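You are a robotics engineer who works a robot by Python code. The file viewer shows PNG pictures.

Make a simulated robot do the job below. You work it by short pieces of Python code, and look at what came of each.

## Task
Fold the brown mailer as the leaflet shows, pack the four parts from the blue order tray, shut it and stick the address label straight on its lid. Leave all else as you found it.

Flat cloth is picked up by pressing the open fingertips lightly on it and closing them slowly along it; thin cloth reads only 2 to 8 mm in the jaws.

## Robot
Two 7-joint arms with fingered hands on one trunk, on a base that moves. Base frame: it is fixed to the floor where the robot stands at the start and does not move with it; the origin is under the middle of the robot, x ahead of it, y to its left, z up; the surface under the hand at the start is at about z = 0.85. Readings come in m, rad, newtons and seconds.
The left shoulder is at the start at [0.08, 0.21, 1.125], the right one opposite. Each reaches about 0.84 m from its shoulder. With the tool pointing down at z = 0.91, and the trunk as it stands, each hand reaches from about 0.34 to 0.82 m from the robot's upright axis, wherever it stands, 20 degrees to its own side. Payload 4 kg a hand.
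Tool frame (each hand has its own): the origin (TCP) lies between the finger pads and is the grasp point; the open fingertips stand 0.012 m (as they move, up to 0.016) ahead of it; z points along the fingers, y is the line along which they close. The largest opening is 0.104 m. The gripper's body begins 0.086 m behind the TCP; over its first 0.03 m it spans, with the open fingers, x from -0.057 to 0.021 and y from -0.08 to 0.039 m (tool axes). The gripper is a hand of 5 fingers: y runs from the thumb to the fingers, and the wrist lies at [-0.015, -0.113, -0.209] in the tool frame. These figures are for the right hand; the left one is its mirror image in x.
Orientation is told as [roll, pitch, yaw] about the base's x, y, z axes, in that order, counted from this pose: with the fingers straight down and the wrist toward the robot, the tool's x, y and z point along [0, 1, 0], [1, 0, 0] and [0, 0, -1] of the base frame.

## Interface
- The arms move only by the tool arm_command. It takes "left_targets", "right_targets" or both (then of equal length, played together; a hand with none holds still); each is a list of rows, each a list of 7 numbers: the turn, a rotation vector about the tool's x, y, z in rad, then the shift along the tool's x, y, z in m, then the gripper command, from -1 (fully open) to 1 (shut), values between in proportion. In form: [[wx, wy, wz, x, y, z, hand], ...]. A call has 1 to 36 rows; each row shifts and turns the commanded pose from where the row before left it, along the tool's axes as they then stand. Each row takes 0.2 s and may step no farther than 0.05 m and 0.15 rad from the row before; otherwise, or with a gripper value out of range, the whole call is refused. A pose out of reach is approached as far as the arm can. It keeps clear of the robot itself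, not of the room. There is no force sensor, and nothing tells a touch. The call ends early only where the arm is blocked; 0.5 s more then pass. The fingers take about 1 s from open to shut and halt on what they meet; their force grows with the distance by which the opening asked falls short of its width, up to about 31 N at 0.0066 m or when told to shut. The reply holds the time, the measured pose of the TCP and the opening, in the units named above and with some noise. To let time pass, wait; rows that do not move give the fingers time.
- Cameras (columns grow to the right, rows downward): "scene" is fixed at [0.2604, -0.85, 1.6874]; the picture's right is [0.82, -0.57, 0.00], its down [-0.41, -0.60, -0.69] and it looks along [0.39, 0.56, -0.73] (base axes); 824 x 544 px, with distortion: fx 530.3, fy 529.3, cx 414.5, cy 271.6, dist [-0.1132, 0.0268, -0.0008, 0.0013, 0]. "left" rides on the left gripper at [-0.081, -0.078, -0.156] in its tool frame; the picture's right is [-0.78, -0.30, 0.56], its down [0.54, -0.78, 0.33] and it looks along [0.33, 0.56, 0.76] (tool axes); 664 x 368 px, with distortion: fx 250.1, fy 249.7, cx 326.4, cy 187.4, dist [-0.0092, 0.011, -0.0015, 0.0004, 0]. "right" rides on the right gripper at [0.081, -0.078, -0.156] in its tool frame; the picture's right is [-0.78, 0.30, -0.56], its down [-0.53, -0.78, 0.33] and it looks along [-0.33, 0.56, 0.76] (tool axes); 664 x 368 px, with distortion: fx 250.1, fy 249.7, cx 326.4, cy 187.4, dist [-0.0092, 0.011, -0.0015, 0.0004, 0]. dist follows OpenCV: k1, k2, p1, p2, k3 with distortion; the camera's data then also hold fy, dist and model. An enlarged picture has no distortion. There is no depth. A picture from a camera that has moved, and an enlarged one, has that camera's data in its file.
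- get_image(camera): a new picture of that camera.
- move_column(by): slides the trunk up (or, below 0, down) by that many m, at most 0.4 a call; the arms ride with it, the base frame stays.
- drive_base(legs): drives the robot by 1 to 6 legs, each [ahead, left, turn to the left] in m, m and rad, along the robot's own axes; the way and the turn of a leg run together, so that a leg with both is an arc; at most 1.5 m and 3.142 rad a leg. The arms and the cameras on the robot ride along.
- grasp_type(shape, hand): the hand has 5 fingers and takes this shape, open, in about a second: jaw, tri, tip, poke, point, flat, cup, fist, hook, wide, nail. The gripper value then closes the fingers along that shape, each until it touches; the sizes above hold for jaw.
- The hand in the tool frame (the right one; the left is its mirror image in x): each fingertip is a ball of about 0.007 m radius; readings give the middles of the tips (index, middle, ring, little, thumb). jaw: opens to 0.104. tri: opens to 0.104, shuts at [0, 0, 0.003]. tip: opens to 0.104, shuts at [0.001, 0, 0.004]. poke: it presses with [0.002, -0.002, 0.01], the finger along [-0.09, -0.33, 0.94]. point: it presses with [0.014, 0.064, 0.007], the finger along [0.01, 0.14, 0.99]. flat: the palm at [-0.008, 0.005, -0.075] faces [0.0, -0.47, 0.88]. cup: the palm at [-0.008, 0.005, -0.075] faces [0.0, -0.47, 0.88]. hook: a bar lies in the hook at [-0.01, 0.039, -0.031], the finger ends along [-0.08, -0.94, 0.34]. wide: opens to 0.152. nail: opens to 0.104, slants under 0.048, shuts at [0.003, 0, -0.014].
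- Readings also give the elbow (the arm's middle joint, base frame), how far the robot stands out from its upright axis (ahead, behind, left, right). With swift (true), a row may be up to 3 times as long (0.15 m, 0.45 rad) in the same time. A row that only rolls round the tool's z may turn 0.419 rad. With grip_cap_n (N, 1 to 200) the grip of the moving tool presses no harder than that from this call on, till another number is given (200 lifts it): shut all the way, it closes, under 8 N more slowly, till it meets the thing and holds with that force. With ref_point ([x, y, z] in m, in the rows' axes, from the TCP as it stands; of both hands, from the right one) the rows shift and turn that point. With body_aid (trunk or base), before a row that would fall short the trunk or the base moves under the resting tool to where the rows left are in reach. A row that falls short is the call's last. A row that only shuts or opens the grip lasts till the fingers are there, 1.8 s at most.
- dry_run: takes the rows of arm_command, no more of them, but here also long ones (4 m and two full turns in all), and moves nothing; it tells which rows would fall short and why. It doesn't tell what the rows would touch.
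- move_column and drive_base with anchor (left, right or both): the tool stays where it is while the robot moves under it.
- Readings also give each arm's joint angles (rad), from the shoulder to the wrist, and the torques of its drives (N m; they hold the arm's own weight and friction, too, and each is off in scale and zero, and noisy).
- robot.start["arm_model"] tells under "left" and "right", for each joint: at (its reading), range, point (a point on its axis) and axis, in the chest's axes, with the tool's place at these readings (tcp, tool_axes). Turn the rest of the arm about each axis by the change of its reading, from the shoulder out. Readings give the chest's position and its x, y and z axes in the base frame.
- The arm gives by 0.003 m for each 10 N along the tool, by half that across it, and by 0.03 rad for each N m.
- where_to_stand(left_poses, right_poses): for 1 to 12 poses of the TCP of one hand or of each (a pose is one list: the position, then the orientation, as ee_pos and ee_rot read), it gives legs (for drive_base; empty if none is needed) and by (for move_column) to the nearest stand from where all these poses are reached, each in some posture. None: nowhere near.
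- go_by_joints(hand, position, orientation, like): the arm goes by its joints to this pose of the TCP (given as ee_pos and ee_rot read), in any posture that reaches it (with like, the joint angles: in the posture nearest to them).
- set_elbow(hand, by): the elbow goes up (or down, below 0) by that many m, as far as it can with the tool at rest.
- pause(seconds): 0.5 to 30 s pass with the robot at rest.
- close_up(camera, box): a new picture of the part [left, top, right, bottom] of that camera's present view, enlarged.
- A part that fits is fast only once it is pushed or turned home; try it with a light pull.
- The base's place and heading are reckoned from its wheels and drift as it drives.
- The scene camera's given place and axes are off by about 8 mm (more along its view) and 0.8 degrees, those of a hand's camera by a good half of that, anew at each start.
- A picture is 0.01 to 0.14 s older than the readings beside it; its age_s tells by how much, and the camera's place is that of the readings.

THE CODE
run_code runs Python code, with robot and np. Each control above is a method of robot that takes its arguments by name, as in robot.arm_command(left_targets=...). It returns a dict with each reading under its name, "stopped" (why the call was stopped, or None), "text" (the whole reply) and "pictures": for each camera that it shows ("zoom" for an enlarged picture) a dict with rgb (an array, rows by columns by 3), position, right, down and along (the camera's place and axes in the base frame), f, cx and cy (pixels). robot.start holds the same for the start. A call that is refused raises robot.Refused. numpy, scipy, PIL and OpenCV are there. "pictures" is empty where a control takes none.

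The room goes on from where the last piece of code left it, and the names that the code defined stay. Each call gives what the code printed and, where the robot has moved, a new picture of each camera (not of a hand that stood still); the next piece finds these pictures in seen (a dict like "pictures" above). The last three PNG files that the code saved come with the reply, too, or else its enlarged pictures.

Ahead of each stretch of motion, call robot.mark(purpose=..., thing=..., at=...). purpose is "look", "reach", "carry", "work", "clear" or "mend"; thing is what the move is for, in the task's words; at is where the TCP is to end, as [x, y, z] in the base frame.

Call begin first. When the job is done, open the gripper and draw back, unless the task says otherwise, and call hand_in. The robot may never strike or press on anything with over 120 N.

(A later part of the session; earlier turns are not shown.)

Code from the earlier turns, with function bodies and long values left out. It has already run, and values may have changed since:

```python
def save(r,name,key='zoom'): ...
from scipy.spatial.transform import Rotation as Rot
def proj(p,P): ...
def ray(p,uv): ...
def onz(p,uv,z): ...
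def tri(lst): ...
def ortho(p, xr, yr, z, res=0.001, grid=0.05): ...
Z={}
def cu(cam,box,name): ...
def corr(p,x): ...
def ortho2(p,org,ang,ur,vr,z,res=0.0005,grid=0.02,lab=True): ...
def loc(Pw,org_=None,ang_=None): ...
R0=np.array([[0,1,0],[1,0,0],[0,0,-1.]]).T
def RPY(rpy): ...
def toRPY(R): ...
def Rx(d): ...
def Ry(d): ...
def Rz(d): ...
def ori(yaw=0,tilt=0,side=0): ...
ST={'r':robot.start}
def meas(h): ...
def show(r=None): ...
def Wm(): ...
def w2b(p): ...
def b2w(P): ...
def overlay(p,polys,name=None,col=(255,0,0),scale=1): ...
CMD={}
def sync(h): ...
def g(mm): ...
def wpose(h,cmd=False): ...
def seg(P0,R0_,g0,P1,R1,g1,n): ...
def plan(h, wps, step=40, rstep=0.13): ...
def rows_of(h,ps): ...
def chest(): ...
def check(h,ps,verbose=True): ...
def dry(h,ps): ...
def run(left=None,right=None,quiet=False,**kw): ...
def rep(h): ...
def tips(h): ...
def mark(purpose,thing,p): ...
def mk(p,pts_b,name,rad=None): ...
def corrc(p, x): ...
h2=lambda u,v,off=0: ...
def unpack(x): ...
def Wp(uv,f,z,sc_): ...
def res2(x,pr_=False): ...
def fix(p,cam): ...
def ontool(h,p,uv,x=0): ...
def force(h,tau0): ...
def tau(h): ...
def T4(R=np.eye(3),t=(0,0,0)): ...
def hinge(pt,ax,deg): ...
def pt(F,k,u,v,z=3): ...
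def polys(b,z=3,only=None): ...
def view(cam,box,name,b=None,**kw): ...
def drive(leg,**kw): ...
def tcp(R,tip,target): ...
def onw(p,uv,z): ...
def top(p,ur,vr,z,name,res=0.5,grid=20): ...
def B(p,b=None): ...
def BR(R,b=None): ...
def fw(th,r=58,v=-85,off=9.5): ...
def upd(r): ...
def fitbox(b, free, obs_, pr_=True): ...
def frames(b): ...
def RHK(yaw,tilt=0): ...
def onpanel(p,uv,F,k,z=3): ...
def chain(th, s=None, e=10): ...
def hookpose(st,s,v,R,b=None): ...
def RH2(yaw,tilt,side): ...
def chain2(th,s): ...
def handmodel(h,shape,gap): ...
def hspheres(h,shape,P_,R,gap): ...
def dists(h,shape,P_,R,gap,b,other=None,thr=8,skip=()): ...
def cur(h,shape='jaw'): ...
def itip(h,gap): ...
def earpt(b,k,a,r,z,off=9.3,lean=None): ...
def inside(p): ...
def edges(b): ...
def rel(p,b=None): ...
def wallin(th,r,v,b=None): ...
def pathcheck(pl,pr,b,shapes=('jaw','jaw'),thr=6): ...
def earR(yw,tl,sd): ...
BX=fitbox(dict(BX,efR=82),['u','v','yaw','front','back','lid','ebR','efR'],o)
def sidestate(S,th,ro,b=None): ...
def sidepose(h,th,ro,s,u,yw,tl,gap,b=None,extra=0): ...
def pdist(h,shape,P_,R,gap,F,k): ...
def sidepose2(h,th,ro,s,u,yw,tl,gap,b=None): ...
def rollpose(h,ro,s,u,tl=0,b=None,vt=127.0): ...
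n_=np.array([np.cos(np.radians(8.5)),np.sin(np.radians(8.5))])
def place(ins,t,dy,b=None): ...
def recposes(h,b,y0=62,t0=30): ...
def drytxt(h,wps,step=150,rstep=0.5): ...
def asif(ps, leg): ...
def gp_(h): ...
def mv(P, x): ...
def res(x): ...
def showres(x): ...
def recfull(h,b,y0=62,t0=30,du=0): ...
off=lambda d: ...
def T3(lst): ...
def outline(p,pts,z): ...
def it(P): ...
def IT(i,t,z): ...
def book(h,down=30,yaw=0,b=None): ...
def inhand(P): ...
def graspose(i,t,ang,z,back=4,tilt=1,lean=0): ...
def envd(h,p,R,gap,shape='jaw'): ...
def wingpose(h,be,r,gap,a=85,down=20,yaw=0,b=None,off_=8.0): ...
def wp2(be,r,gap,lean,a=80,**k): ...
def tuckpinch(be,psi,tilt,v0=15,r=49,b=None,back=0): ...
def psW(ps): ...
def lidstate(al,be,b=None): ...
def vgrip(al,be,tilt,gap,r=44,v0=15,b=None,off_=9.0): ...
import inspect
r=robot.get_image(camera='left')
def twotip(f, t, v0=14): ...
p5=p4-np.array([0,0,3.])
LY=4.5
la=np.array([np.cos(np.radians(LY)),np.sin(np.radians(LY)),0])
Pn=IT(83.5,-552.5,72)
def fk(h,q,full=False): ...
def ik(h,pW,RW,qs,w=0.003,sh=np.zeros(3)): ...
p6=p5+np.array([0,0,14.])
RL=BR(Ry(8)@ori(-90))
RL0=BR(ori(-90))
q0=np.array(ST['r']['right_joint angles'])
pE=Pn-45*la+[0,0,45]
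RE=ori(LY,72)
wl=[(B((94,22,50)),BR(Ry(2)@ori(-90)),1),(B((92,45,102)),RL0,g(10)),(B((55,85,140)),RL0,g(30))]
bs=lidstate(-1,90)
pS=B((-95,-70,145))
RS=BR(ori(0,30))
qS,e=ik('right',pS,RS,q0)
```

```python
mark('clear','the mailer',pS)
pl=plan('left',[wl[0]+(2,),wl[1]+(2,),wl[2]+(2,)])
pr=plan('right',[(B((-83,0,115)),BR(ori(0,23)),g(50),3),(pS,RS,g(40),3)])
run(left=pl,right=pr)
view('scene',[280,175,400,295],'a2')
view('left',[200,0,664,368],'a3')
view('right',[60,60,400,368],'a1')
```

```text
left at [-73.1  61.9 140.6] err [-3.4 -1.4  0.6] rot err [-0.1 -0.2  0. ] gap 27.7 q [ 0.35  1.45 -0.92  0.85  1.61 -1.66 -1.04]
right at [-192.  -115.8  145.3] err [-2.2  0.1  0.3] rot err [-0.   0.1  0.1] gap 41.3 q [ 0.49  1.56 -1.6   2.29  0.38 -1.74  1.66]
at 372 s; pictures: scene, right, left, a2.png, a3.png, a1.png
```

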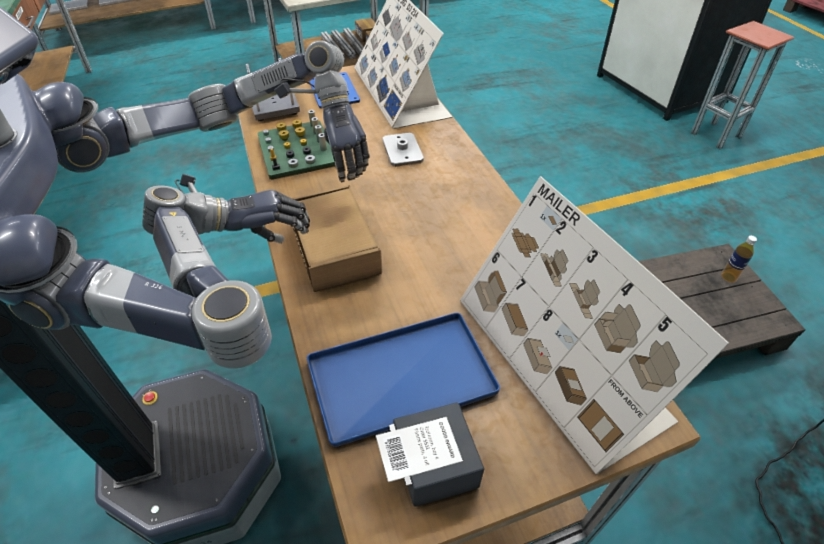

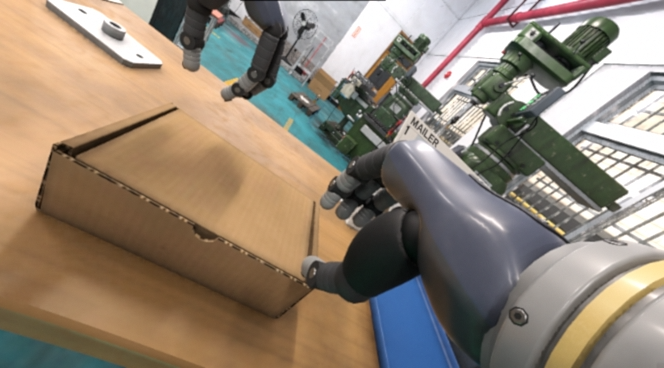

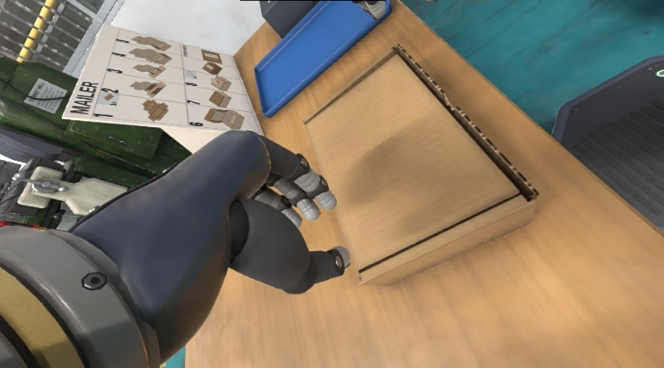

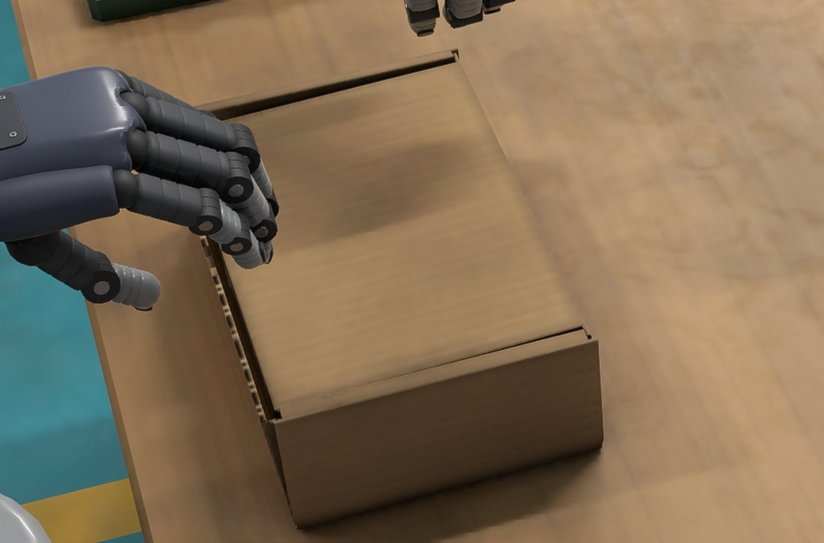

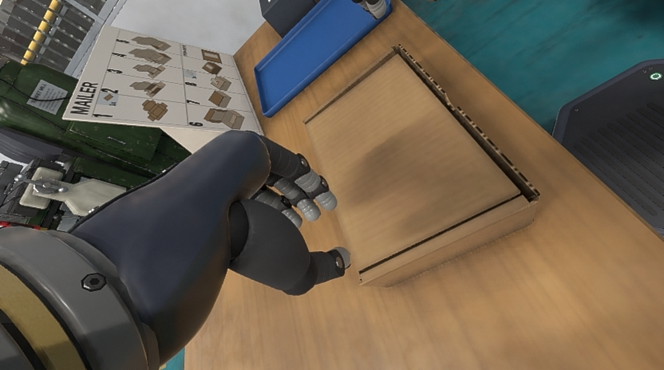

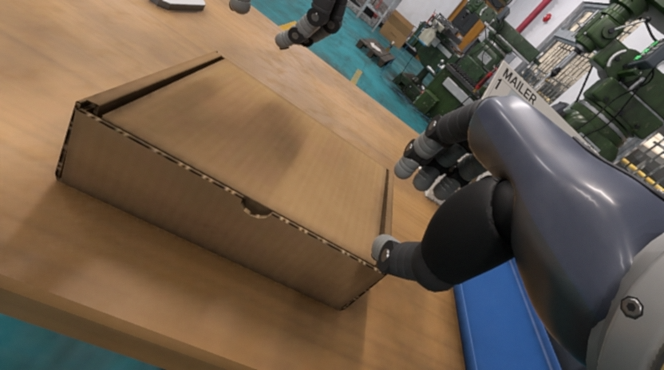

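```python
def eul(Rb): return Rot.from_matrix(Rb@R0.T).as_euler('xyz')
print(eul(CMD['right'][1]),ST['r']['right_ee_rot'])
pE=Pn-32*la+[0,0,42]; RE=ori(LY,74)
qE,e=ik('right',pE,RE,np.array([1.6,0.4,-0.9,1.5,-0.8,0.85,1.3]),w=0.0005); print(np.round(qE,2),e)
qS=np.array(ST['r']['right_joint angles'])
for s in np.linspace(0,1,11):
    P,R,pts=fk('right',qS*(1-s)+qE*s,True); pw=b2w(P); Rw=Wm().T@R
    print(round(s,1),np.round(it(pw)),np.round(it(b2w(pts[3]))),dists('right','jaw',pw,Rw,40,lidstate(0,90),other=cur('left'),thr=50),envd('right',pw,Rw,40))
assert np.allclose(eul(CMD['right'][1]),ST['r']['right_ee_rot'],atol=0.03)
mark('reach','the address label',pE)
r=upd(robot.go_by_joints(hand='right',position=[float(x) for x in w2b(pE)],orientation=[float(x) for x in eul(Wm()@RE)],like=[float(x) for x in qE]))
print(r['stopped']); CMD['right']=(w2b(pE),Wm()@RE); rep('right')
```

```text
[-4.16333634e-17 -5.23598776e-01 -2.32430618e-01] [0.0, -0.522, -0.23]
[ 1.81  0.36 -0.9   1.52 -0.95  0.81  1.46] 0.0007813700901406962
0.0 [ 41. -87. 146.] [ -76. -397.  273.] {} {'disp': ('little_tip', 374), 'label': ('little_tip', 389)}
0.1 [ 86. -79. 169.] [-101. -427.  236.] {} {'disp': ('little', 379), 'label': ('little', 393)}
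0.2 [132. -98. 202.] [-134. -451.  200.] {} {'disp': ('palm', 359), 'label': ('palm', 371)}
0.3 [ 171. -141.  237.] [-171. -466.  164.] {} {'disp': ('palm', 325), 'label': ('wrist', 334)}
0.4 [ 195. -204.  265.] [-210. -471.  131.] {} {'disp': ('flange', 277), 'label': ('wrist', 280)}
0.5 [ 203. -277.  280.] [-250. -466.   99.] {} {'disp': ('flange', 226), 'label': ('wrist', 224)}
0.6 [ 194. -352.  279.] [-287. -452.   71.] {} {'disp': ('flange', 178), 'label': ('wrist', 173)}
0.7 [ 172. -421.  261.] [-319. -429.   45.] {} {'disp': ('flange', 142), 'label': ('flange', 133)}
0.8 [ 139. -480.  226.] [-344. -398.   23.] {} {'disp': ('thumb', 111), 'label': ('flange', 109)}
0.9 [  98. -524.  175.] [-361. -363.    5.] {} {'disp': ('thumb_tip', 68), 'label': ('thumb', 61)}
1.0 [  52. -550.  114.] [-369. -325.   -8.] {'bench': ('thumb', -5)} {'disp': ('thumb_tip', 57), 'label': ('thumb_tip', 28)}
Traceback (most recent call last):
  File "code225", line 11, in <module>
    r=upd(robot.go_by_joints(hand='right',position=[float(x) for x in w2b(pE)],orientation=[float(x) for x in eul(Wm()@RE)],like=[float(x) for x in qE]))
          ~~~~~~~~~~~~~~~~~~^^^^^^^^^^^^^^^^^^^^^^^^^^^^^^^^^^^^^^^^^^^^^^^^^^^^^^^^^^^^^^^^^^^^^^^^^^^^^^^^^^^^^^^^^^^^^^^^^^^^^^^^^^^^^^^^^^^^^^^^^^^^
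Refused: it found no way there; nothing moved
at 372 s; pictures: scene
```

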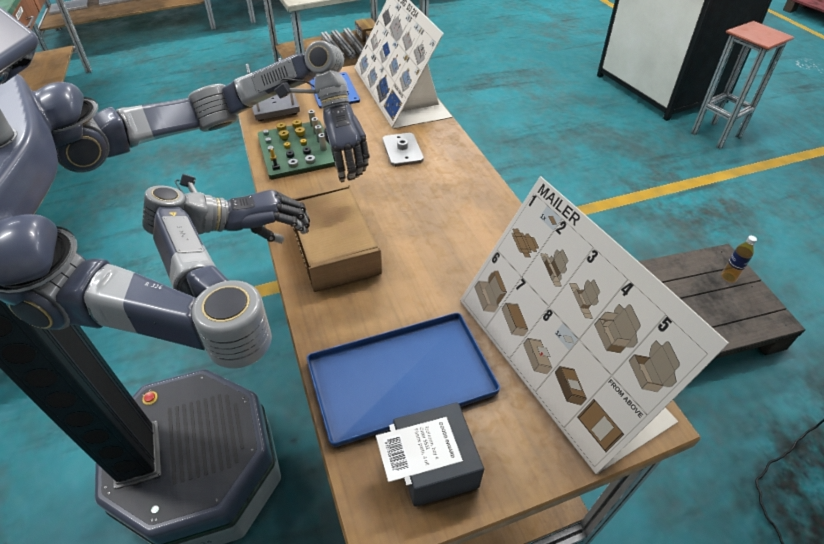

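```python
def jdev(qS,qE,h='right'):
    Ps=np.array([fk(h,qS*(1-s)+qE*s)[0] for s in np.linspace(0,1,21)]); a,b=Ps[0],Ps[-1]; d=(b-a)/np.linalg.norm(b-a)
    x=Ps-a; s=np.clip(x@d,0,np.linalg.norm(b-a)); return np.linalg.norm(x-s[:,None]*d,axis=1).max()*1000,(Ps[:,2].min()-min(a[2],b[2]))*1000
print(jdev(qS,qE))
for (i,t,z),tl,yw in [((52,-550,114),74,4.5),((60,-540,150),65,4.5),((70,-520,170),60,4.5),((70,-500,170),55,0),((70,-480,170),50,0),((60,-450,170),50,0),((80,-540,190),60,4.5)]:
    for seed in ([1.6,0.4,-0.9,1.5,-0.8,0.85,1.3],[1.7,0.8,-1.5,1.5,0.2,0.7,0.5],[1.2,0.3,-0.3,1.5,-1,0.7,1.5]):
        q,e=ik('right',IT(i,t,z),ori(yw,tl),np.array(seed),w=0.0005)
        print((i,t,z),tl,np.round(q,2),round(e,1),np.round(jdev(qS,q)))
```

```text
(np.float64(216.16086346792432), np.float64(0.0))
(52, -550, 114) 74 [ 1.81  0.36 -0.9   1.52 -0.95  0.81  1.46] 0.0 [216.   0.]
(52, -550, 114) 74 [ 1.82  0.36 -0.92  1.52 -0.94  0.81  1.46] 0.0 [214.   0.]
(52, -550, 114) 74 [ 1.35  0.26 -0.29  1.52 -1.19  0.96  1.57] 0.0 [292.   0.]
(60, -540, 150) 65 [ 1.82  0.47 -0.94  1.7  -1.3   0.69  1.93] 0.0 [220.   0.]
(60, -540, 150) 65 [ 1.82  0.47 -0.94  1.7  -1.3   0.69  1.93] 0.0 [220.   0.]
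(60, -540, 150) 65 [ 1.38  0.34 -0.35  1.7  -1.53  0.9   1.98] 0.0 [297.   0.]
(70, -520, 170) 60 [ 1.77  0.54 -0.95  1.81 -1.59  0.67  2.27] 0.0 [230.   0.]
(70, -520, 170) 60 [ 1.82  0.57 -1.02  1.81 -1.55  0.62  2.27] 0.0 [221.   0.]
(70, -520, 170) 60 [ 1.33  0.39 -0.35  1.81 -1.76  0.91  2.24] 0.0 [307.   0.]
(70, -500, 170) 55 [ 1.57  0.42 -0.72  1.95 -2.01  0.8   2.55] 0.0 [274.   0.]
(70, -500, 170) 55 [ 1.82  0.56 -1.06  1.95  1.17 -0.63 -0.47] 0.0 [ 67. -57.]
(70, -500, 170) 55 [ 1.21  0.34 -0.28  1.95 -2.06  0.93  2.47] 0.0 [328.   0.]
(70, -480, 170) 50 [ 1.49  0.43 -0.67  2.02 -2.18  0.91  2.72] 0.0 [290.   0.]
(70, -480, 170) 50 [ 1.82  1.85 -2.02  2.02 -0.95 -0.53  2.68] 0.0 [127.   0.]
(70, -480, 170) 50 [ 1.16  0.36 -0.27  2.02 -2.21  1.03  2.62] 0.0 [340.   0.]
(60, -450, 170) 50 [ 1.48  0.34 -0.68  2.13 -2.25  0.95  2.75] 0.0 [292.   0.]
(60, -450, 170) 50 [ 1.82  1.87 -2.03  2.13 -0.84 -0.61  2.55] 0.0 [111.   0.]
(60, -450, 170) 50 [ 1.13  0.28 -0.27  2.13 -2.27  1.04  2.66] 0.0 [343.   0.]
(80, -540, 190) 60 [ 1.76  0.69 -0.98  1.74 -1.51  0.59  2.32] 0.0 [226.   0.]
(80, -540, 190) 60 [ 1.82  0.76 -1.09  1.74 -1.44  0.52  2.31] 0.0 [212.   0.]
(80, -540, 190) 60 [ 1.34  0.5  -0.38  1.74 -1.75  0.89  2.29] 0.0 [307.   0.]
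at 372 s; pictures: none, as the robot has not moved
```

```python
def track(h,wps,q,step=25):
    out=[]
    for P_,R_,g_ in plan(h,wps,step=step,rstep=0.08):
        q,e=ik(h,b2w(P_),Wm().T@R_,q,w=0.002); out.append((q,e))
    return out
for (i,t,z),tl,yw in [((60,-250,150),45,5),((60,-300,150),45,0),((60,-380,150),50,0),((60,-380,150),50,-10),((60,-450,150),55,0)]:
    w=[(IT(i,t,z),ori(yw,tl),g(40))]
    q,e=track('right',w,qS)[-1]
    print((i,t,z),tl,yw,np.round(q,2),round(e,1),np.round(jdev(q,qE)),drytxt('right',w)[:150])
```

```text
(60, -250, 150) 45 5 [ 1.26  1.59 -1.95  2.43 -0.22 -1.23  1.8 ] 0.0 [156.   0.] right dry: every row is in reach
(60, -300, 150) 45 0 [ 1.43  1.6  -1.94  2.41 -0.23 -1.13  1.81] 0.0 [148.   0.] right dry: every row is in reach
(60, -380, 150) 50 0 [ 1.78  1.53 -1.96  2.28 -0.53 -0.71  1.92] 0.0 [109.   0.] right dry: every row is in reach
(60, -380, 150) 50 -10 [ 1.57  1.62 -2.04  2.33 -0.41 -1.14  1.96] 0.0 [123.   0.] right dry: every row is in reach
(60, -450, 150) 55 0 [ 1.82  1.71 -2.11  2.09 -1.04 -0.7   2.56] 0.0 [74.  0.] right dry: every row is in reach
at 372 s; pictures: scene
```

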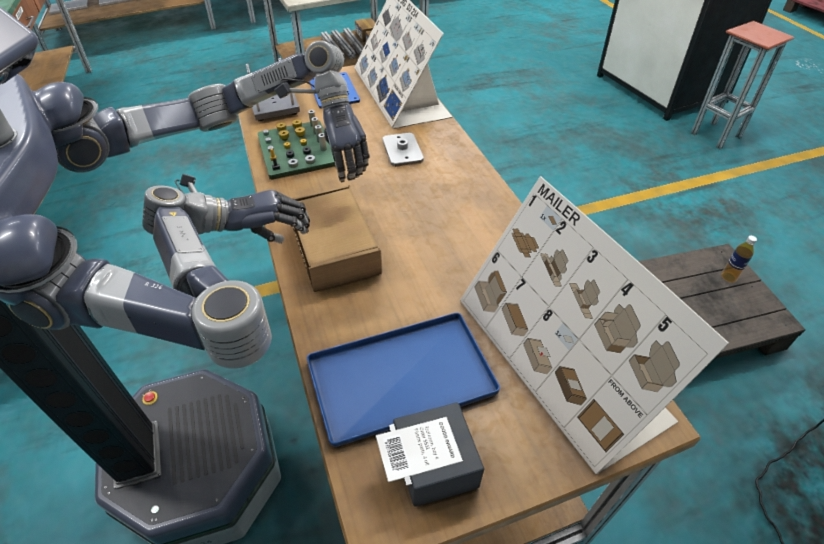

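```python
pM=IT(60,-360,150); RM=ori(0,48)
mark('reach','the address label',pE)
run(right=plan('right',[(pM,RM,g(40))],step=45))
qS=np.array(ST['r']['right_joint angles']); print(jdev(qS,qE))
for s in np.linspace(0,1,11):
    P,R,pts=fk('right',qS*(1-s)+qE*s,True); pw=b2w(P); Rw=Wm().T@R
    print(round(s,1),np.round(it(pw)),np.round(it(b2w(pts[3]))),np.round(it(b2w(pts[5]))),envd('right',pw,Rw,40))
```

```text
right at [-136.  -384.1  148.9] err [-1.6 -0.  -1.1] rot err [ 0.   0.2 -0. ] gap 41.4 q [ 1.72  1.56 -1.96  2.32 -0.43 -0.8   1.87]
(np.float64(121.28890460949599), np.float64(0.0))
0.0 [  57. -361.  151.] [-396. -531.  282.] [-175. -341.  207.] {'disp': ('ring_tip', 141), 'label': ('little_tip', 147)}
0.1 [  82. -358.  176.] [-399. -528.  244.] [-155. -356.  209.] {'disp': ('thumb_tip', 157), 'label': ('little_tip', 166)}
0.2 [ 100. -364.  201.] [-401. -521.  206.] [-138. -374.  212.] {'disp': ('thumb_tip', 160), 'label': ('thumb_tip', 173)}
0.3 [ 112. -378.  222.] [-402. -509.  170.] [-126. -396.  214.] {'disp': ('thumb_tip', 161), 'label': ('thumb', 173)}
0.4 [ 117. -400.  237.] [-401. -493.  136.] [-119. -422.  212.] {'disp': ('thumb', 157), 'label': ('thumb', 166)}
0.5 [ 117. -428.  243.] [-399. -473.  103.] [-118. -449.  205.] {'disp': ('thumb', 148), 'label': ('thumb', 154)}
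0.6 [ 112. -460.  239.] [-396. -448.   74.] [-121. -477.  192.] {'disp': ('thumb', 134), 'label': ('thumb', 136)}
0.7 [ 102. -491.  224.] [-392. -421.   48.] [-131. -504.  172.] {'disp': ('thumb', 116), 'label': ('thumb', 113)}
0.8 [  88. -518.  197.] [-386. -391.   25.] [-144. -526.  143.] {'disp': ('thumb_tip', 93), 'label': ('thumb', 86)}
0.9 [  70. -539.  160.] [-379. -359.    7.] [-162. -542.  107.] {'disp': ('thumb_tip', 67), 'label': ('thumb_tip', 53)}
1.0 [  50. -550.  115.] [-370. -324.   -7.] [-183. -549.   64.] {'disp': ('thumb_tip', 59), 'label': ('thumb_tip', 30)}
at 374 s; pictures: scene, right
```

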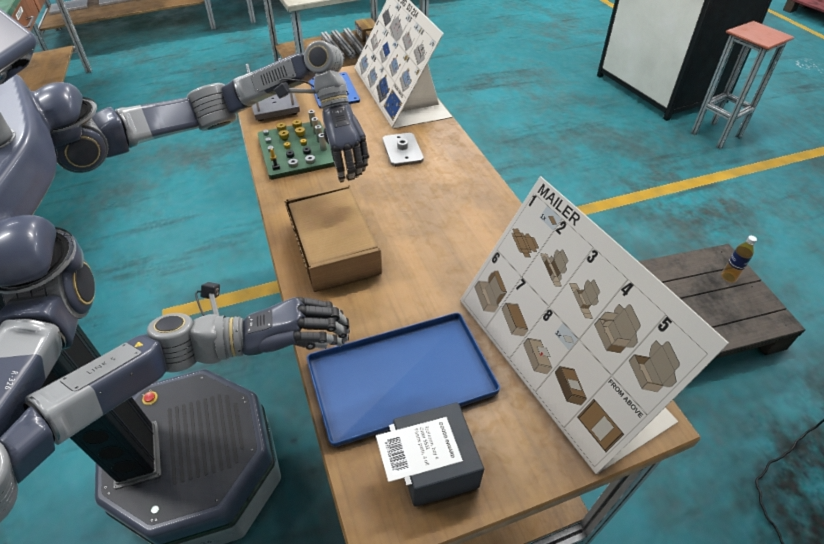

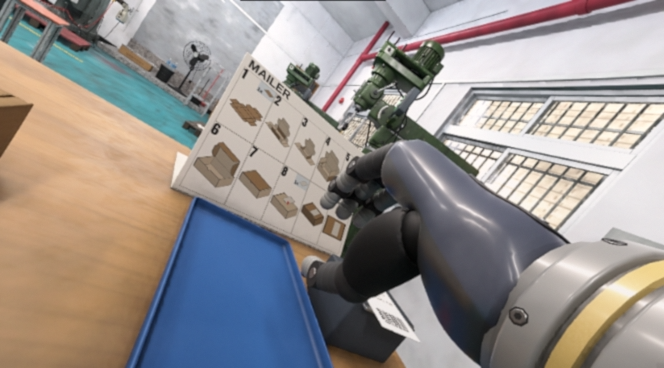

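```python
view('right',[330,275,450,368],'lr1')
view('scene',[365,395,495,510],'ls1')
view('scene',[275,175,395,295],'bs1')
```

```text
at 374 s; pictures: lr1.png, ls1.png, bs1.png
```

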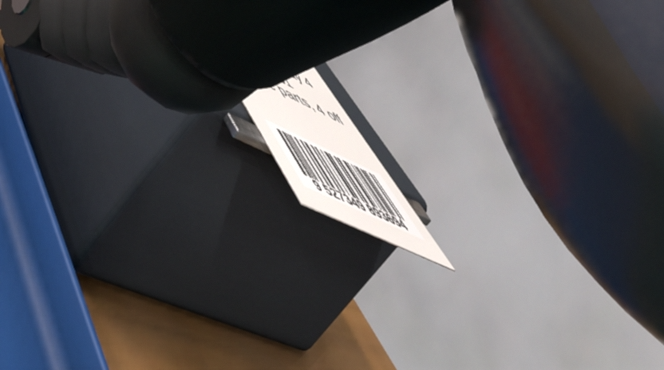

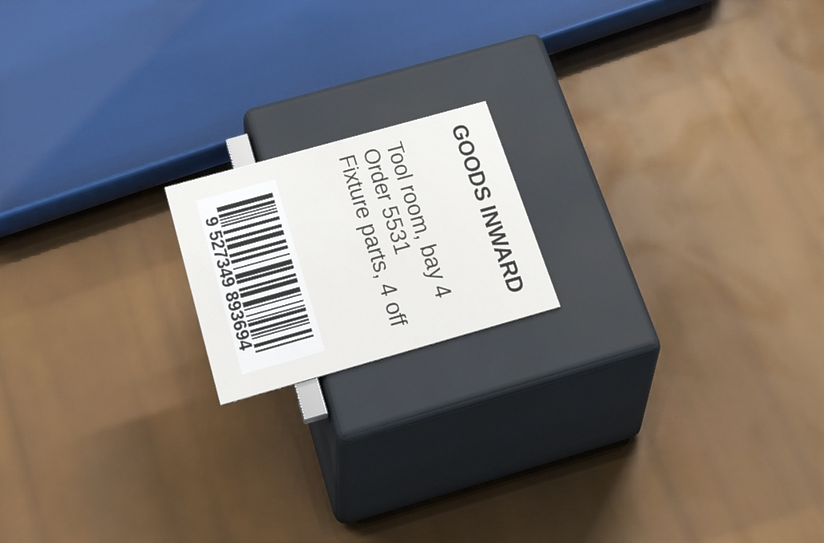

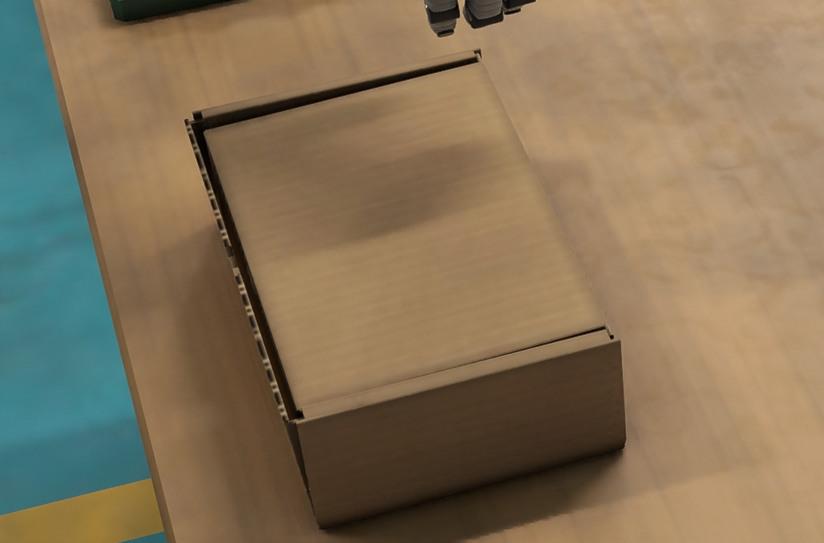

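```python
cL,e1=T3([(Z['lr1'],(301,204)),(Z['ls1'],(165,187))]); cR,e2=T3([(Z['lr1'],(455,270)),(Z['ls1'],(220,404))])
print(np.round(it(cL),1),e1,np.round(it(cR),1),e2,np.linalg.norm(cL-cR))
zz=(cL[2]+cR[2])/2
for z in (zz,zz+2):
    C=np.array([onw(Z['ls1'],uv,z) for uv in [(165,187),(486,101),(560,307),(220,404)]]); 
    print(np.round([it(c) for c in C],1),[round(np.linalg.norm(C[i]-C[(i+1)%4]),1) for i in range(4)],[round(np.degrees(np.arctan2(*(C[j]-C[i])[1::-1])),1) for i,j in [(0,1),(3,2),(3,0),(2,1)]])
print('disp bottom',np.round(it(onw(Z['lr1'],(305,350),0)),1),np.round(it(onw(Z['ls1'],(343,523),0)),1))
b=lidstate(-1,90)
b2=fitbox(b,['u','v','yaw'],[(Z['bs1'],(298,422),'sR',(-75.3,-187.8,0)),(Z['bs1'],(621,341),'sR',(75.3,-187.8,0)),(Z['bs1'],(319,528),'sR',(-75,-116.5,0)),(Z['bs1'],(625,447),'sR',(75,-116.5,0)),(Z['bs1'],(192,112),'sL',(-75.3,187.8,0)),(Z['bs1'],(480,49),'sL',(75.3,187.8,0))])
print(b2)
for uv in [(204,131),(478,61),(605,326),(298,410)]: print(np.round(rel(onw(Z['bs1'],uv,72)),1))
```

```text
[  82.7 -518.6   75.9] 3.4495081789952957 [  77.9 -594.2   76.2] 3.2640542689505407 75.75453120834729
[[  85.7 -516.6   76. ]
 [ 200.1 -523.9   76. ]
 [ 195.2 -600.1   76. ]
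 [  80.9 -592.6   76. ]] [np.float64(114.6), np.float64(76.3), np.float64(114.5), np.float64(76.1)] [np.float64(4.9), np.float64(4.8), np.float64(94.8), np.float64(94.8)]
[[  85.6 -517.6   78. ]
 [ 199.7 -524.8   78. ]
 [ 194.7 -600.8   78. ]
 [  80.7 -593.3   78. ]] [np.float64(114.3), np.float64(76.1), np.float64(114.2), np.float64(75.9)] [np.float64(4.9), np.float64(4.8), np.float64(94.8), np.float64(94.8)]
disp bottom [ 108.8 -620.3    0. ] [ 114.4 -615.7    0. ]
{'u': -108.4, 'v': -26.0, 'yaw': 9.4} res [2.2 1.4 1.4 0.3 2.3 2.8]
{'u': -108.43320679864507, 'v': -25.981818809306613, 'yaw': 9.385019254685117, 'z': 0, 'front': 85.2317751727979, 'back': 91.5, 'lid': 89.5, 'tuck': 90, 'efL': 90, 'efR': 90, 'ebL': 90, 'ebR': 90, 'sL': 90, 'sR': 90, 'rL': 100, 'rR': 100, 'iL': 80, 'iR': 80, 'wL': 91.82268071856865, 'wR': 101.92373404841088, 'pitch': 0, 'roll': 0}
[-70.9 105.3  72. ]
[ 74.2 110.   72. ]
[  71.8 -102.2   72. ]
[ -73.7 -103.5   72. ]
at 374 s; pictures: none, as the robot has not moved
```

```python
LY=4.85; la=np.array([np.cos(np.radians(LY)),np.sin(np.radians(LY)),0]); lb=np.array([-la[1],la[0],0])
Pn=IT(79,-556.5,76)
pE=Pn-32*la+[0,0,30]; RE=ori(LY,76)
qE,e=ik('right',pE,RE,qE,w=0.0005); print(np.round(qE,2),e,jdev(qS,qE),envd('right',pE,RE,40))
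mark('reach','the address label',pE)
r=upd(robot.go_by_joints(hand='right',position=[float(x) for x in w2b(pE)],orientation=[float(x) for x in eul(Wm()@RE)],like=[float(x) for x in qE]))
print(r['stopped']); CMD['right']=(w2b(pE),Wm()@RE); rep('right')
```

```text
[ 1.79  0.35 -0.87  1.46 -0.88  0.87  1.38] 0.0003939692161677479 (np.float64(124.28035908372856), np.float64(0.0)) {'disp': ('thumb_tip', 59), 'label': ('thumb_tip', 29)}
Traceback (most recent call last):
  File "code231", line 6, in <module>
    r=upd(robot.go_by_joints(hand='right',position=[float(x) for x in w2b(pE)],orientation=[float(x) for x in eul(Wm()@RE)],like=[float(x) for x in qE]))
          ~~~~~~~~~~~~~~~~~~^^^^^^^^^^^^^^^^^^^^^^^^^^^^^^^^^^^^^^^^^^^^^^^^^^^^^^^^^^^^^^^^^^^^^^^^^^^^^^^^^^^^^^^^^^^^^^^^^^^^^^^^^^^^^^^^^^^^^^^^^^^^
Refused: it found no way there; nothing moved
at 374 s; pictures: scene
```

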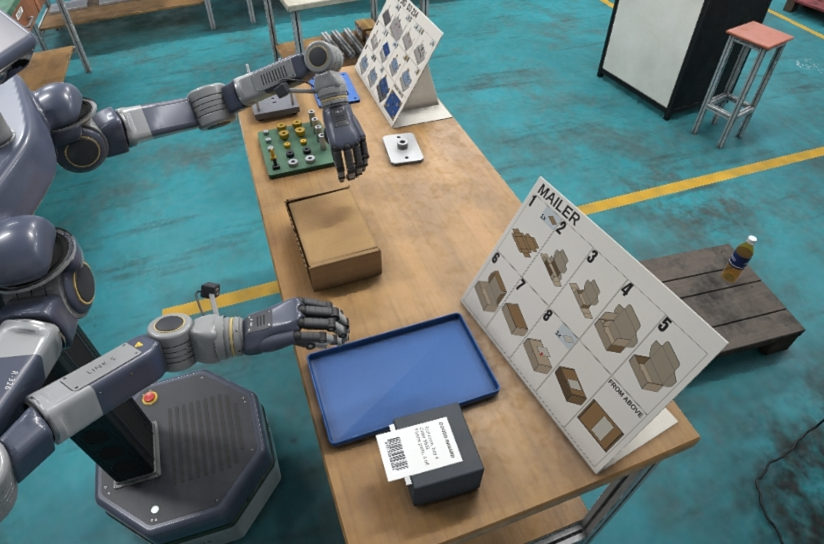

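```python
print(drytxt('right',[(pE,RE,g(40))]))
for seed in ([1.6,0.3,-0.6,1.46,-1.0,0.9,1.45],[1.35,0.26,-0.29,1.46,-1.19,0.96,1.57],[1.0,0.26,0.1,1.46,-1.3,1.0,1.57]):
    q,e=ik('right',pE,RE,np.array(seed),w=0.0005); print(np.round(q,2),jdev(qS,q))
def jpath(qs,n=12,h='right'):
    out=[]
    for a,b in zip(qs[:-1],qs[1:]):
        for s in np.arange(1,n+1)/n:
            P,R=fk(h,a*(1-s)+b*s); out.append((b2w(P),Wm().T@R,g(40)))
    return out
w=jpath([qS,qE],16)
print(drytxt('right',w))
print(robot.where_to_stand(right_poses=[[float(x) for x in np.r_[w2b(pE),eul(Wm()@RE)]]])['text'][:300])
```

```text
right dry: right hand would fall short: row 2 (row 2: joint 7 at its end (1 is at the shoulder); short by 0.058 m and 0.14 rad; another posture of the arm reaches the last pose; with body_aid the robot looks for a place from which the rows are in reach)
[ 1.6   0.3  -0.61  1.46 -1.    0.93  1.44] (np.float64(162.32374291583065), np.float64(0.0))
[ 1.35  0.26 -0.27  1.46 -1.12  1.    1.49] (np.float64(208.96647249589256), np.float64(0.0))
[ 1.03  0.26  0.13  1.46 -1.23  1.08  1.52] (np.float64(261.944805997127), np.float64(0.0))
right dry: every row is in reach
legs: []
by: 0.0
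at 374 s; pictures: scene
```

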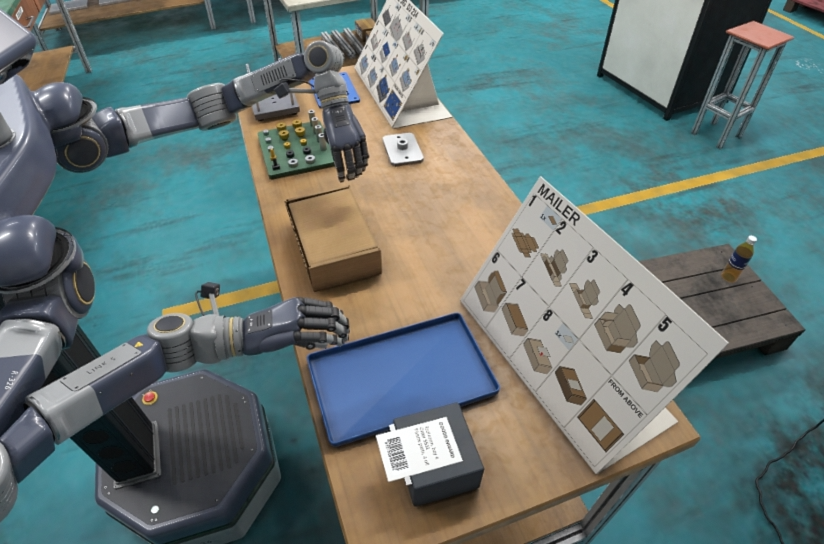

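```python
BX.update(u=-108.6,v=-28.0,yaw=9.8)
Rp=ori(LY,84); Rl=BR(ori(0,72))
w=jpath([qS,qE],12)
w2=[(Pn-10*la+[0,0,3],Rp,g(30)),(Pn+11*la,Rp,g(30)),(Pn-5*la+[0,0,50],ori(LY,78),1),(IT(80,-300,150),ori(7,74),1),(B((-48,-20,140)),Rl,1),(B((-48,-20,103)),Rl,1),(B((-95,-20,110)),Rl,1)]
for k in range(1,len(w2)+1): print(k,drytxt('right',w+w2[:k])[:260])
for p,R,_ in w: print(np.round(it(p)),np.round(np.degrees(Rot.from_matrix(R@R0.T).as_euler('xyz'))))
```

```text
1 right dry: every row is in reach
2 right dry: every row is in reach
3 right dry: every row is in reach
4 right dry: every row is in reach
5 right dry: every row is in reach
6 right dry: every row is in reach
7 right dry: every row is in reach
[  79. -358.  171.] [  1. -52.   3.]
[  96. -362.  192.] [  1. -57.   6.]
[ 109. -373.  210.] [  0. -61.   8.]
[ 118. -389.  226.] [ -2. -65.  11.]
[ 121. -410.  236.] [ -5. -68.  14.]
[ 121. -435.  240.] [ -8. -70.  17.]
[ 116. -462.  236.] [-11. -72.  19.]
[ 108. -488.  225.] [-13. -74.  20.]
[  97. -513.  206.] [-13. -75.  19.]
[  82. -534.  179.] [-11. -75.  17.]
[  66. -548.  145.] [ -7. -76.  12.]
[  47. -554.  106.] [  0. -76.   5.]
at 374 s; pictures: scene
```

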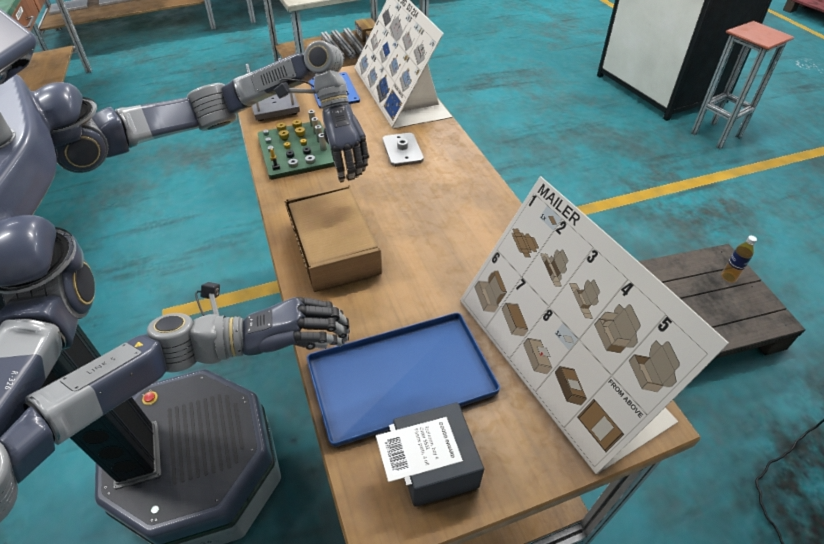

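```python
mark('reach','the address label',w[10][0])
r=run(right=plan('right',w[:11],step=48,rstep=0.14))
print(ST['r']['right_elbow'],it(wpose('right')[0]))
```

```text
right at [-102.3 -569.7  145.7] err [-1.2 -0.5  0.7] rot err [-0.   0.1 -0.3] gap 41.4 q [ 1.65  0.38 -0.73  1.55 -1.    0.81  1.52]
[0.0533, -0.2235, 0.8416] (64.4, -548.3, 145.7)
at 377 s; pictures: scene, right
```

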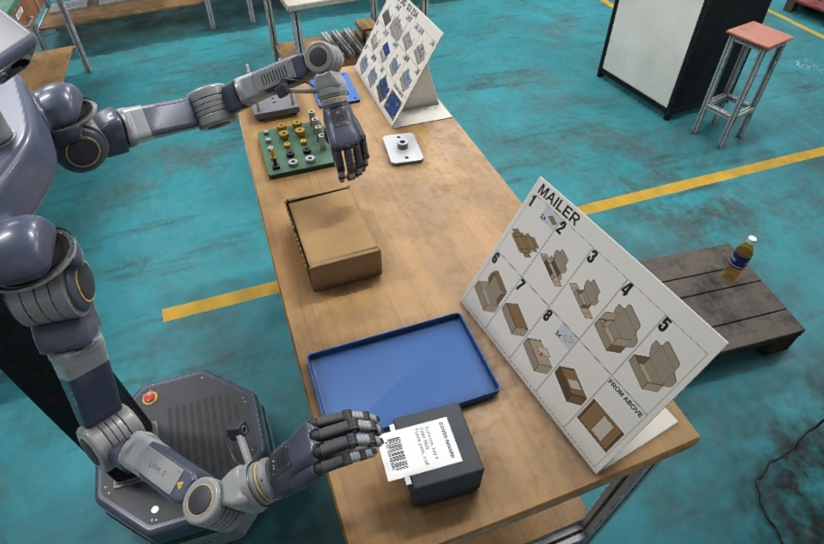

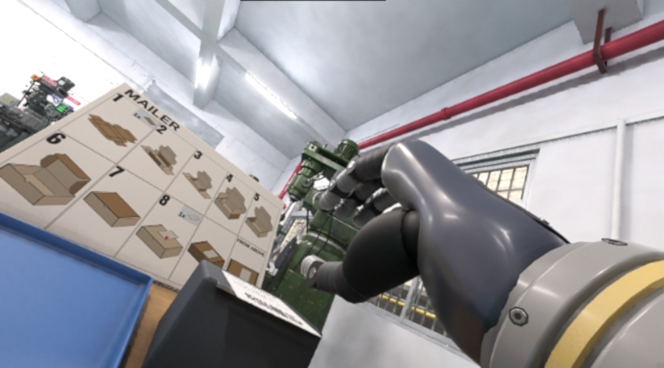

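```python
view('right',[195,255,335,345],'lr2')
view('scene',[340,395,470,510],'ls2')
```

```text
at 377 s; pictures: lr2.png, ls2.png
```

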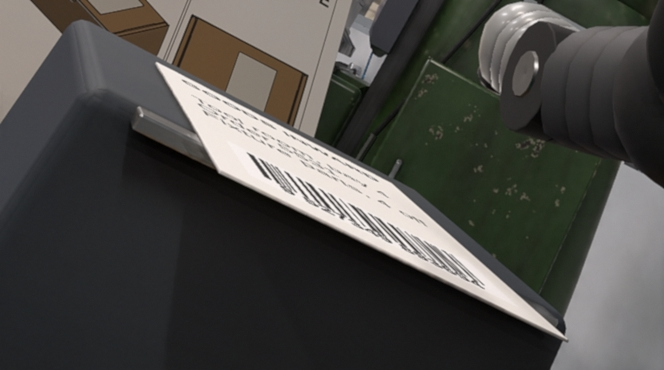

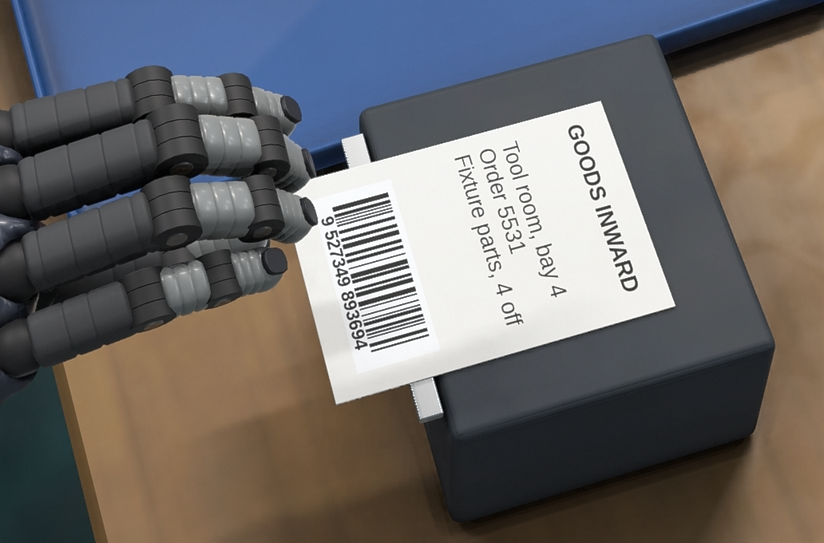

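```python
obs={'nL':[(Z['lr1'],(301,204)),(Z['lr2'],(219,172)),(Z['ls1'],(165,187))],'nR':[(Z['lr1'],(455,270)),(Z['lr2'],(567,340)),(Z['ls1'],(220,404))],'fL':[None,(Z['lr2'],(155,62)),(Z['ls1'],(486,101))]}
for k,o in obs.items():
    for idx in [(0,1),(1,2),(0,1,2)]:
        if any(o[i] is None for i in idx): continue
        P,e=T3([o[i] for i in idx]); print(k,idx,np.round(it(P),1),np.round(e,1))
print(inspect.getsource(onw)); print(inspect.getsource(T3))
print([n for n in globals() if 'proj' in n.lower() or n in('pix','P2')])
# peel bar
print(np.round(it(T3([(Z['lr2'],(138,107)),(Z['ls1'],(226,139))])[0]),1))
```

```text
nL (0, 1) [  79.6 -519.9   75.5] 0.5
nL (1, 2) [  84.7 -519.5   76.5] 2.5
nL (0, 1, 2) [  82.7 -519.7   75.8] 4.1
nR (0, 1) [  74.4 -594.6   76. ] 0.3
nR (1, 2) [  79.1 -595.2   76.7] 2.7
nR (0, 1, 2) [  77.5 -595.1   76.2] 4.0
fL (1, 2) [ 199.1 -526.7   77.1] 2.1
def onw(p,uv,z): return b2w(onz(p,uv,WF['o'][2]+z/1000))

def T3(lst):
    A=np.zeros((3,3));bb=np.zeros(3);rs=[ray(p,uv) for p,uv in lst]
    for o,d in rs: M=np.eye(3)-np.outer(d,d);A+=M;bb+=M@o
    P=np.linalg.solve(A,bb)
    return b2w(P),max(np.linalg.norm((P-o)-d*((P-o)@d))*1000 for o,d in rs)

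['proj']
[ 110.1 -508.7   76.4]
at 377 s; pictures: none, as the robot has not moved
```

```python
Pn=IT(78.5,-557.3,75.8); Rp=ori(LY,85)
w=[(Pn-24*la+[0,0,35],ori(LY+1,80),g(34),2),(Pn-17*la+[0,0,4],Rp,g(30),2),(Pn+10*la,Rp,g(30),2)]
for P_,R_,g_ in plan('right',w):
    pw=b2w(P_); n,q,rr=handmodel('right','jaw',(1-g_)*52); Q=pw+q@(Wm().T@R_).T; I=Q[:,:2]@n_+249.7
    d=np.hypot(np.maximum(0,-I),np.maximum(0,Q[:,2]))-rr
    print(np.round(it(pw)),n[d.argmin()],round(d.min()),envd('right',pw,Wm().T@R_,(1-g_)*52))
print(drytxt('right',w))
mark('reach','the address label',w[-1][0])
run(right=plan('right',w))
print(np.round([it(t) for t in tips('right')],1))
view('right',[230,130,430,330],'lr3')
view('scene',[340,395,470,510],'ls3')
```

```text
[  60. -552.  128.] thumb 85 {'disp': ('thumb_tip', 52), 'label': ('thumb_tip', 28)}
[  54. -556.  111.] thumb 66 {'disp': ('thumb_tip', 51), 'label': ('thumb_tip', 22)}
[  58. -556.   95.] thumb 48 {'disp': ('thumb_tip', 44), 'label': ('thumb_tip', 14)}
[  62. -556.   80.] thumb 29 {'disp': ('thumb_tip', 40), 'label': ('thumb_tip', 14)}
[  75. -557.   78.] thumb 25 {'disp': ('thumb_tip', 26), 'label': ('thumb_tip', 8)}
[  88. -558.   76.] thumb 23 {'disp': ('thumb_tip', 13), 'label': ('thumb_tip', 9)}
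right dry: every row is in reach
right at [ -77.6 -574.2   76.9] err [-0.6  1.4  1.1] rot err [ 0.1  0.2 -0.2] gap 29.1 q [ 1.42  0.37 -0.6   1.17 -0.6   1.    1.02]
[[  93.8 -551.1   98.6]
 [  93.5 -568.1   97.8]
 [  87.9 -583.6   99.9]
 [  76.4 -597.8  103.1]
 [  88.9 -556.1   53. ]]
at 379 s; pictures: scene, right, lr3.png, ls3.png
```

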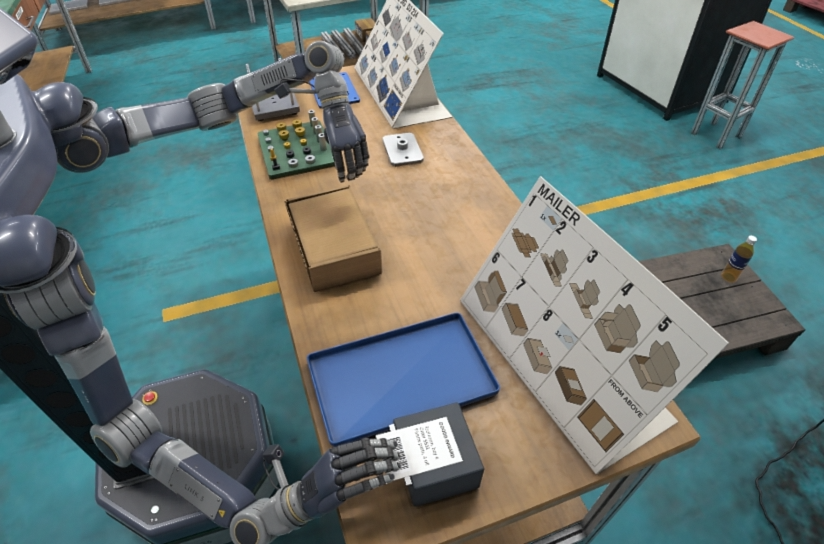

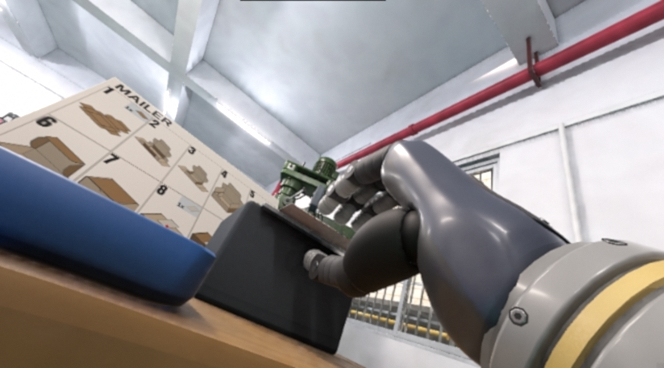

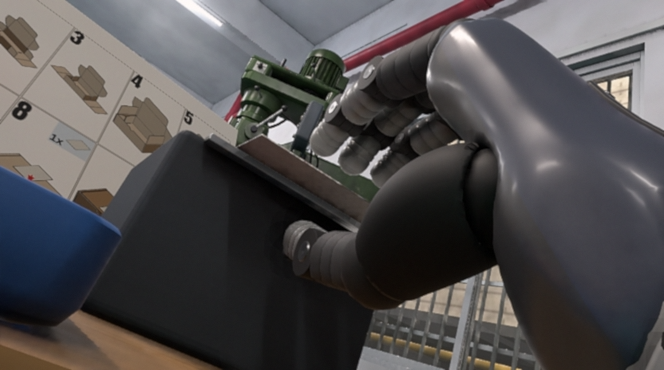

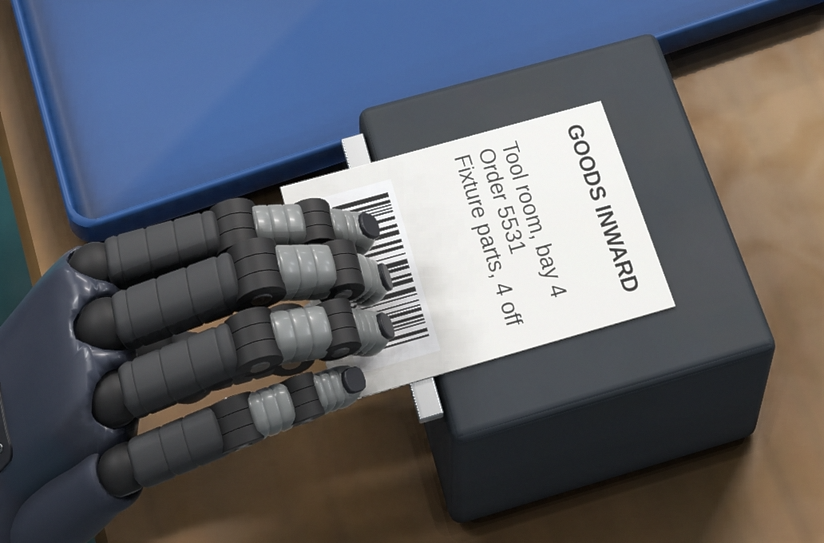

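```python
mark('reach','the address label',wpose('right',True)[0])
run(right=plan('right',[(None,None,g(10),2),(None,None,1,2),(None,None,1,1)]))
print(np.round([it(t) for t in tips('right')],1))
view('right',[250,150,400,280],'lr3')
view('scene',[340,395,470,510],'ls3')
```

```text
right at [ -78.5 -576.    74.7] err [-1.5 -0.4 -1.1] rot err [ 0.1 -0.1 -0.1] gap 4.5 q [ 1.42  0.37 -0.6   1.16 -0.6   1.01  1.01]
[[  90.6 -553.4   81. ]
 [  88.4 -569.1   81.4]
 [  86.1 -586.9   82.9]
 [  73.4 -599.1   82.6]
 [  86.9 -557.3   71.7]]
at 382 s; pictures: scene, right, lr3.png, ls3.png
```

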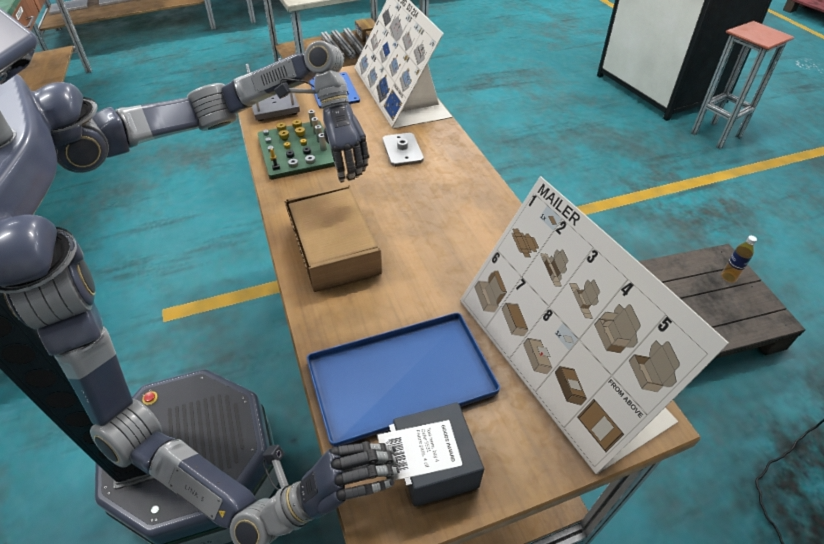

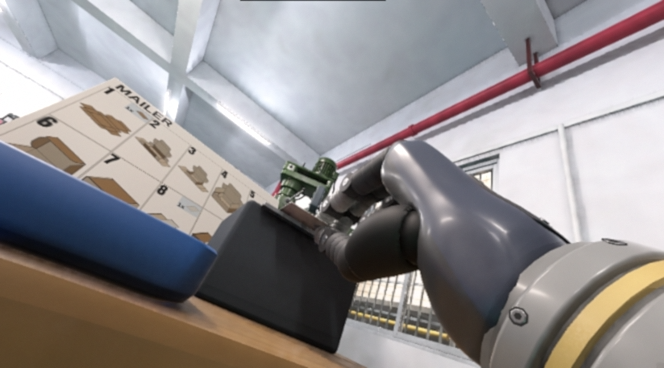

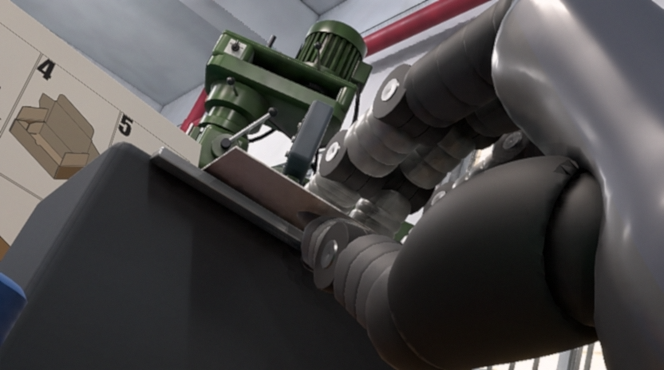

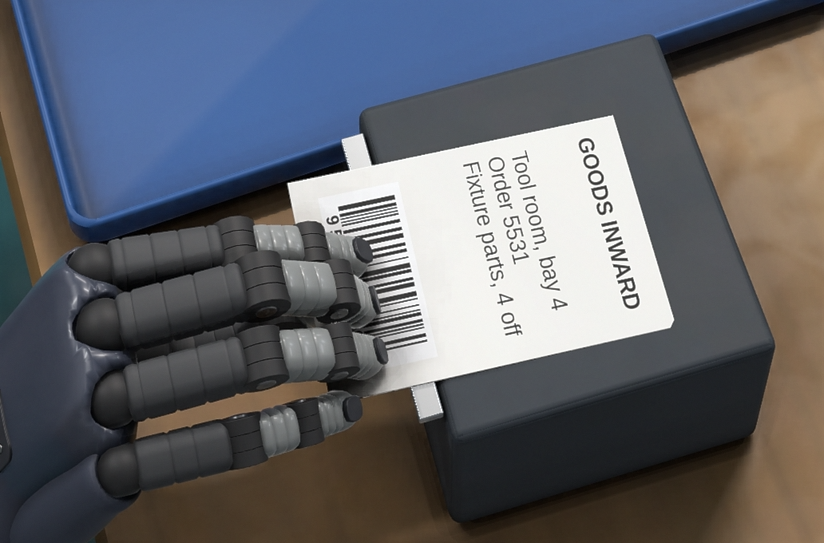

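```python
pc=wpose('right',True)[0]
w=[(pc-1*la+[0,0,8],None,1,2),(pc-8*la+[0,0,45],None,1,3)]
mark('carry','the address label',w[-1][0])
run(right=plan('right',w))
print(np.round([it(t) for t in tips('right')],1))
view('right',[250,130,420,280],'lr4')
view('scene',[340,385,470,500],'ls4')
```

```text
right at [ -86.1 -576.8  119.6] err [-1.1 -0.5 -1.2] rot err [ 0.1  0.3 -0.2] gap 4.4 q [ 1.48  0.37 -0.62  1.33 -0.68  0.91  1.16]
[[  83.  -553.1  125.9]
 [  80.8 -568.8  126.3]
 [  78.4 -585.2  126.6]
 [  65.7 -598.7  127.5]
 [  78.3 -556.3  117.5]]
at 383 s; pictures: scene, right, lr4.png, ls4.png
```

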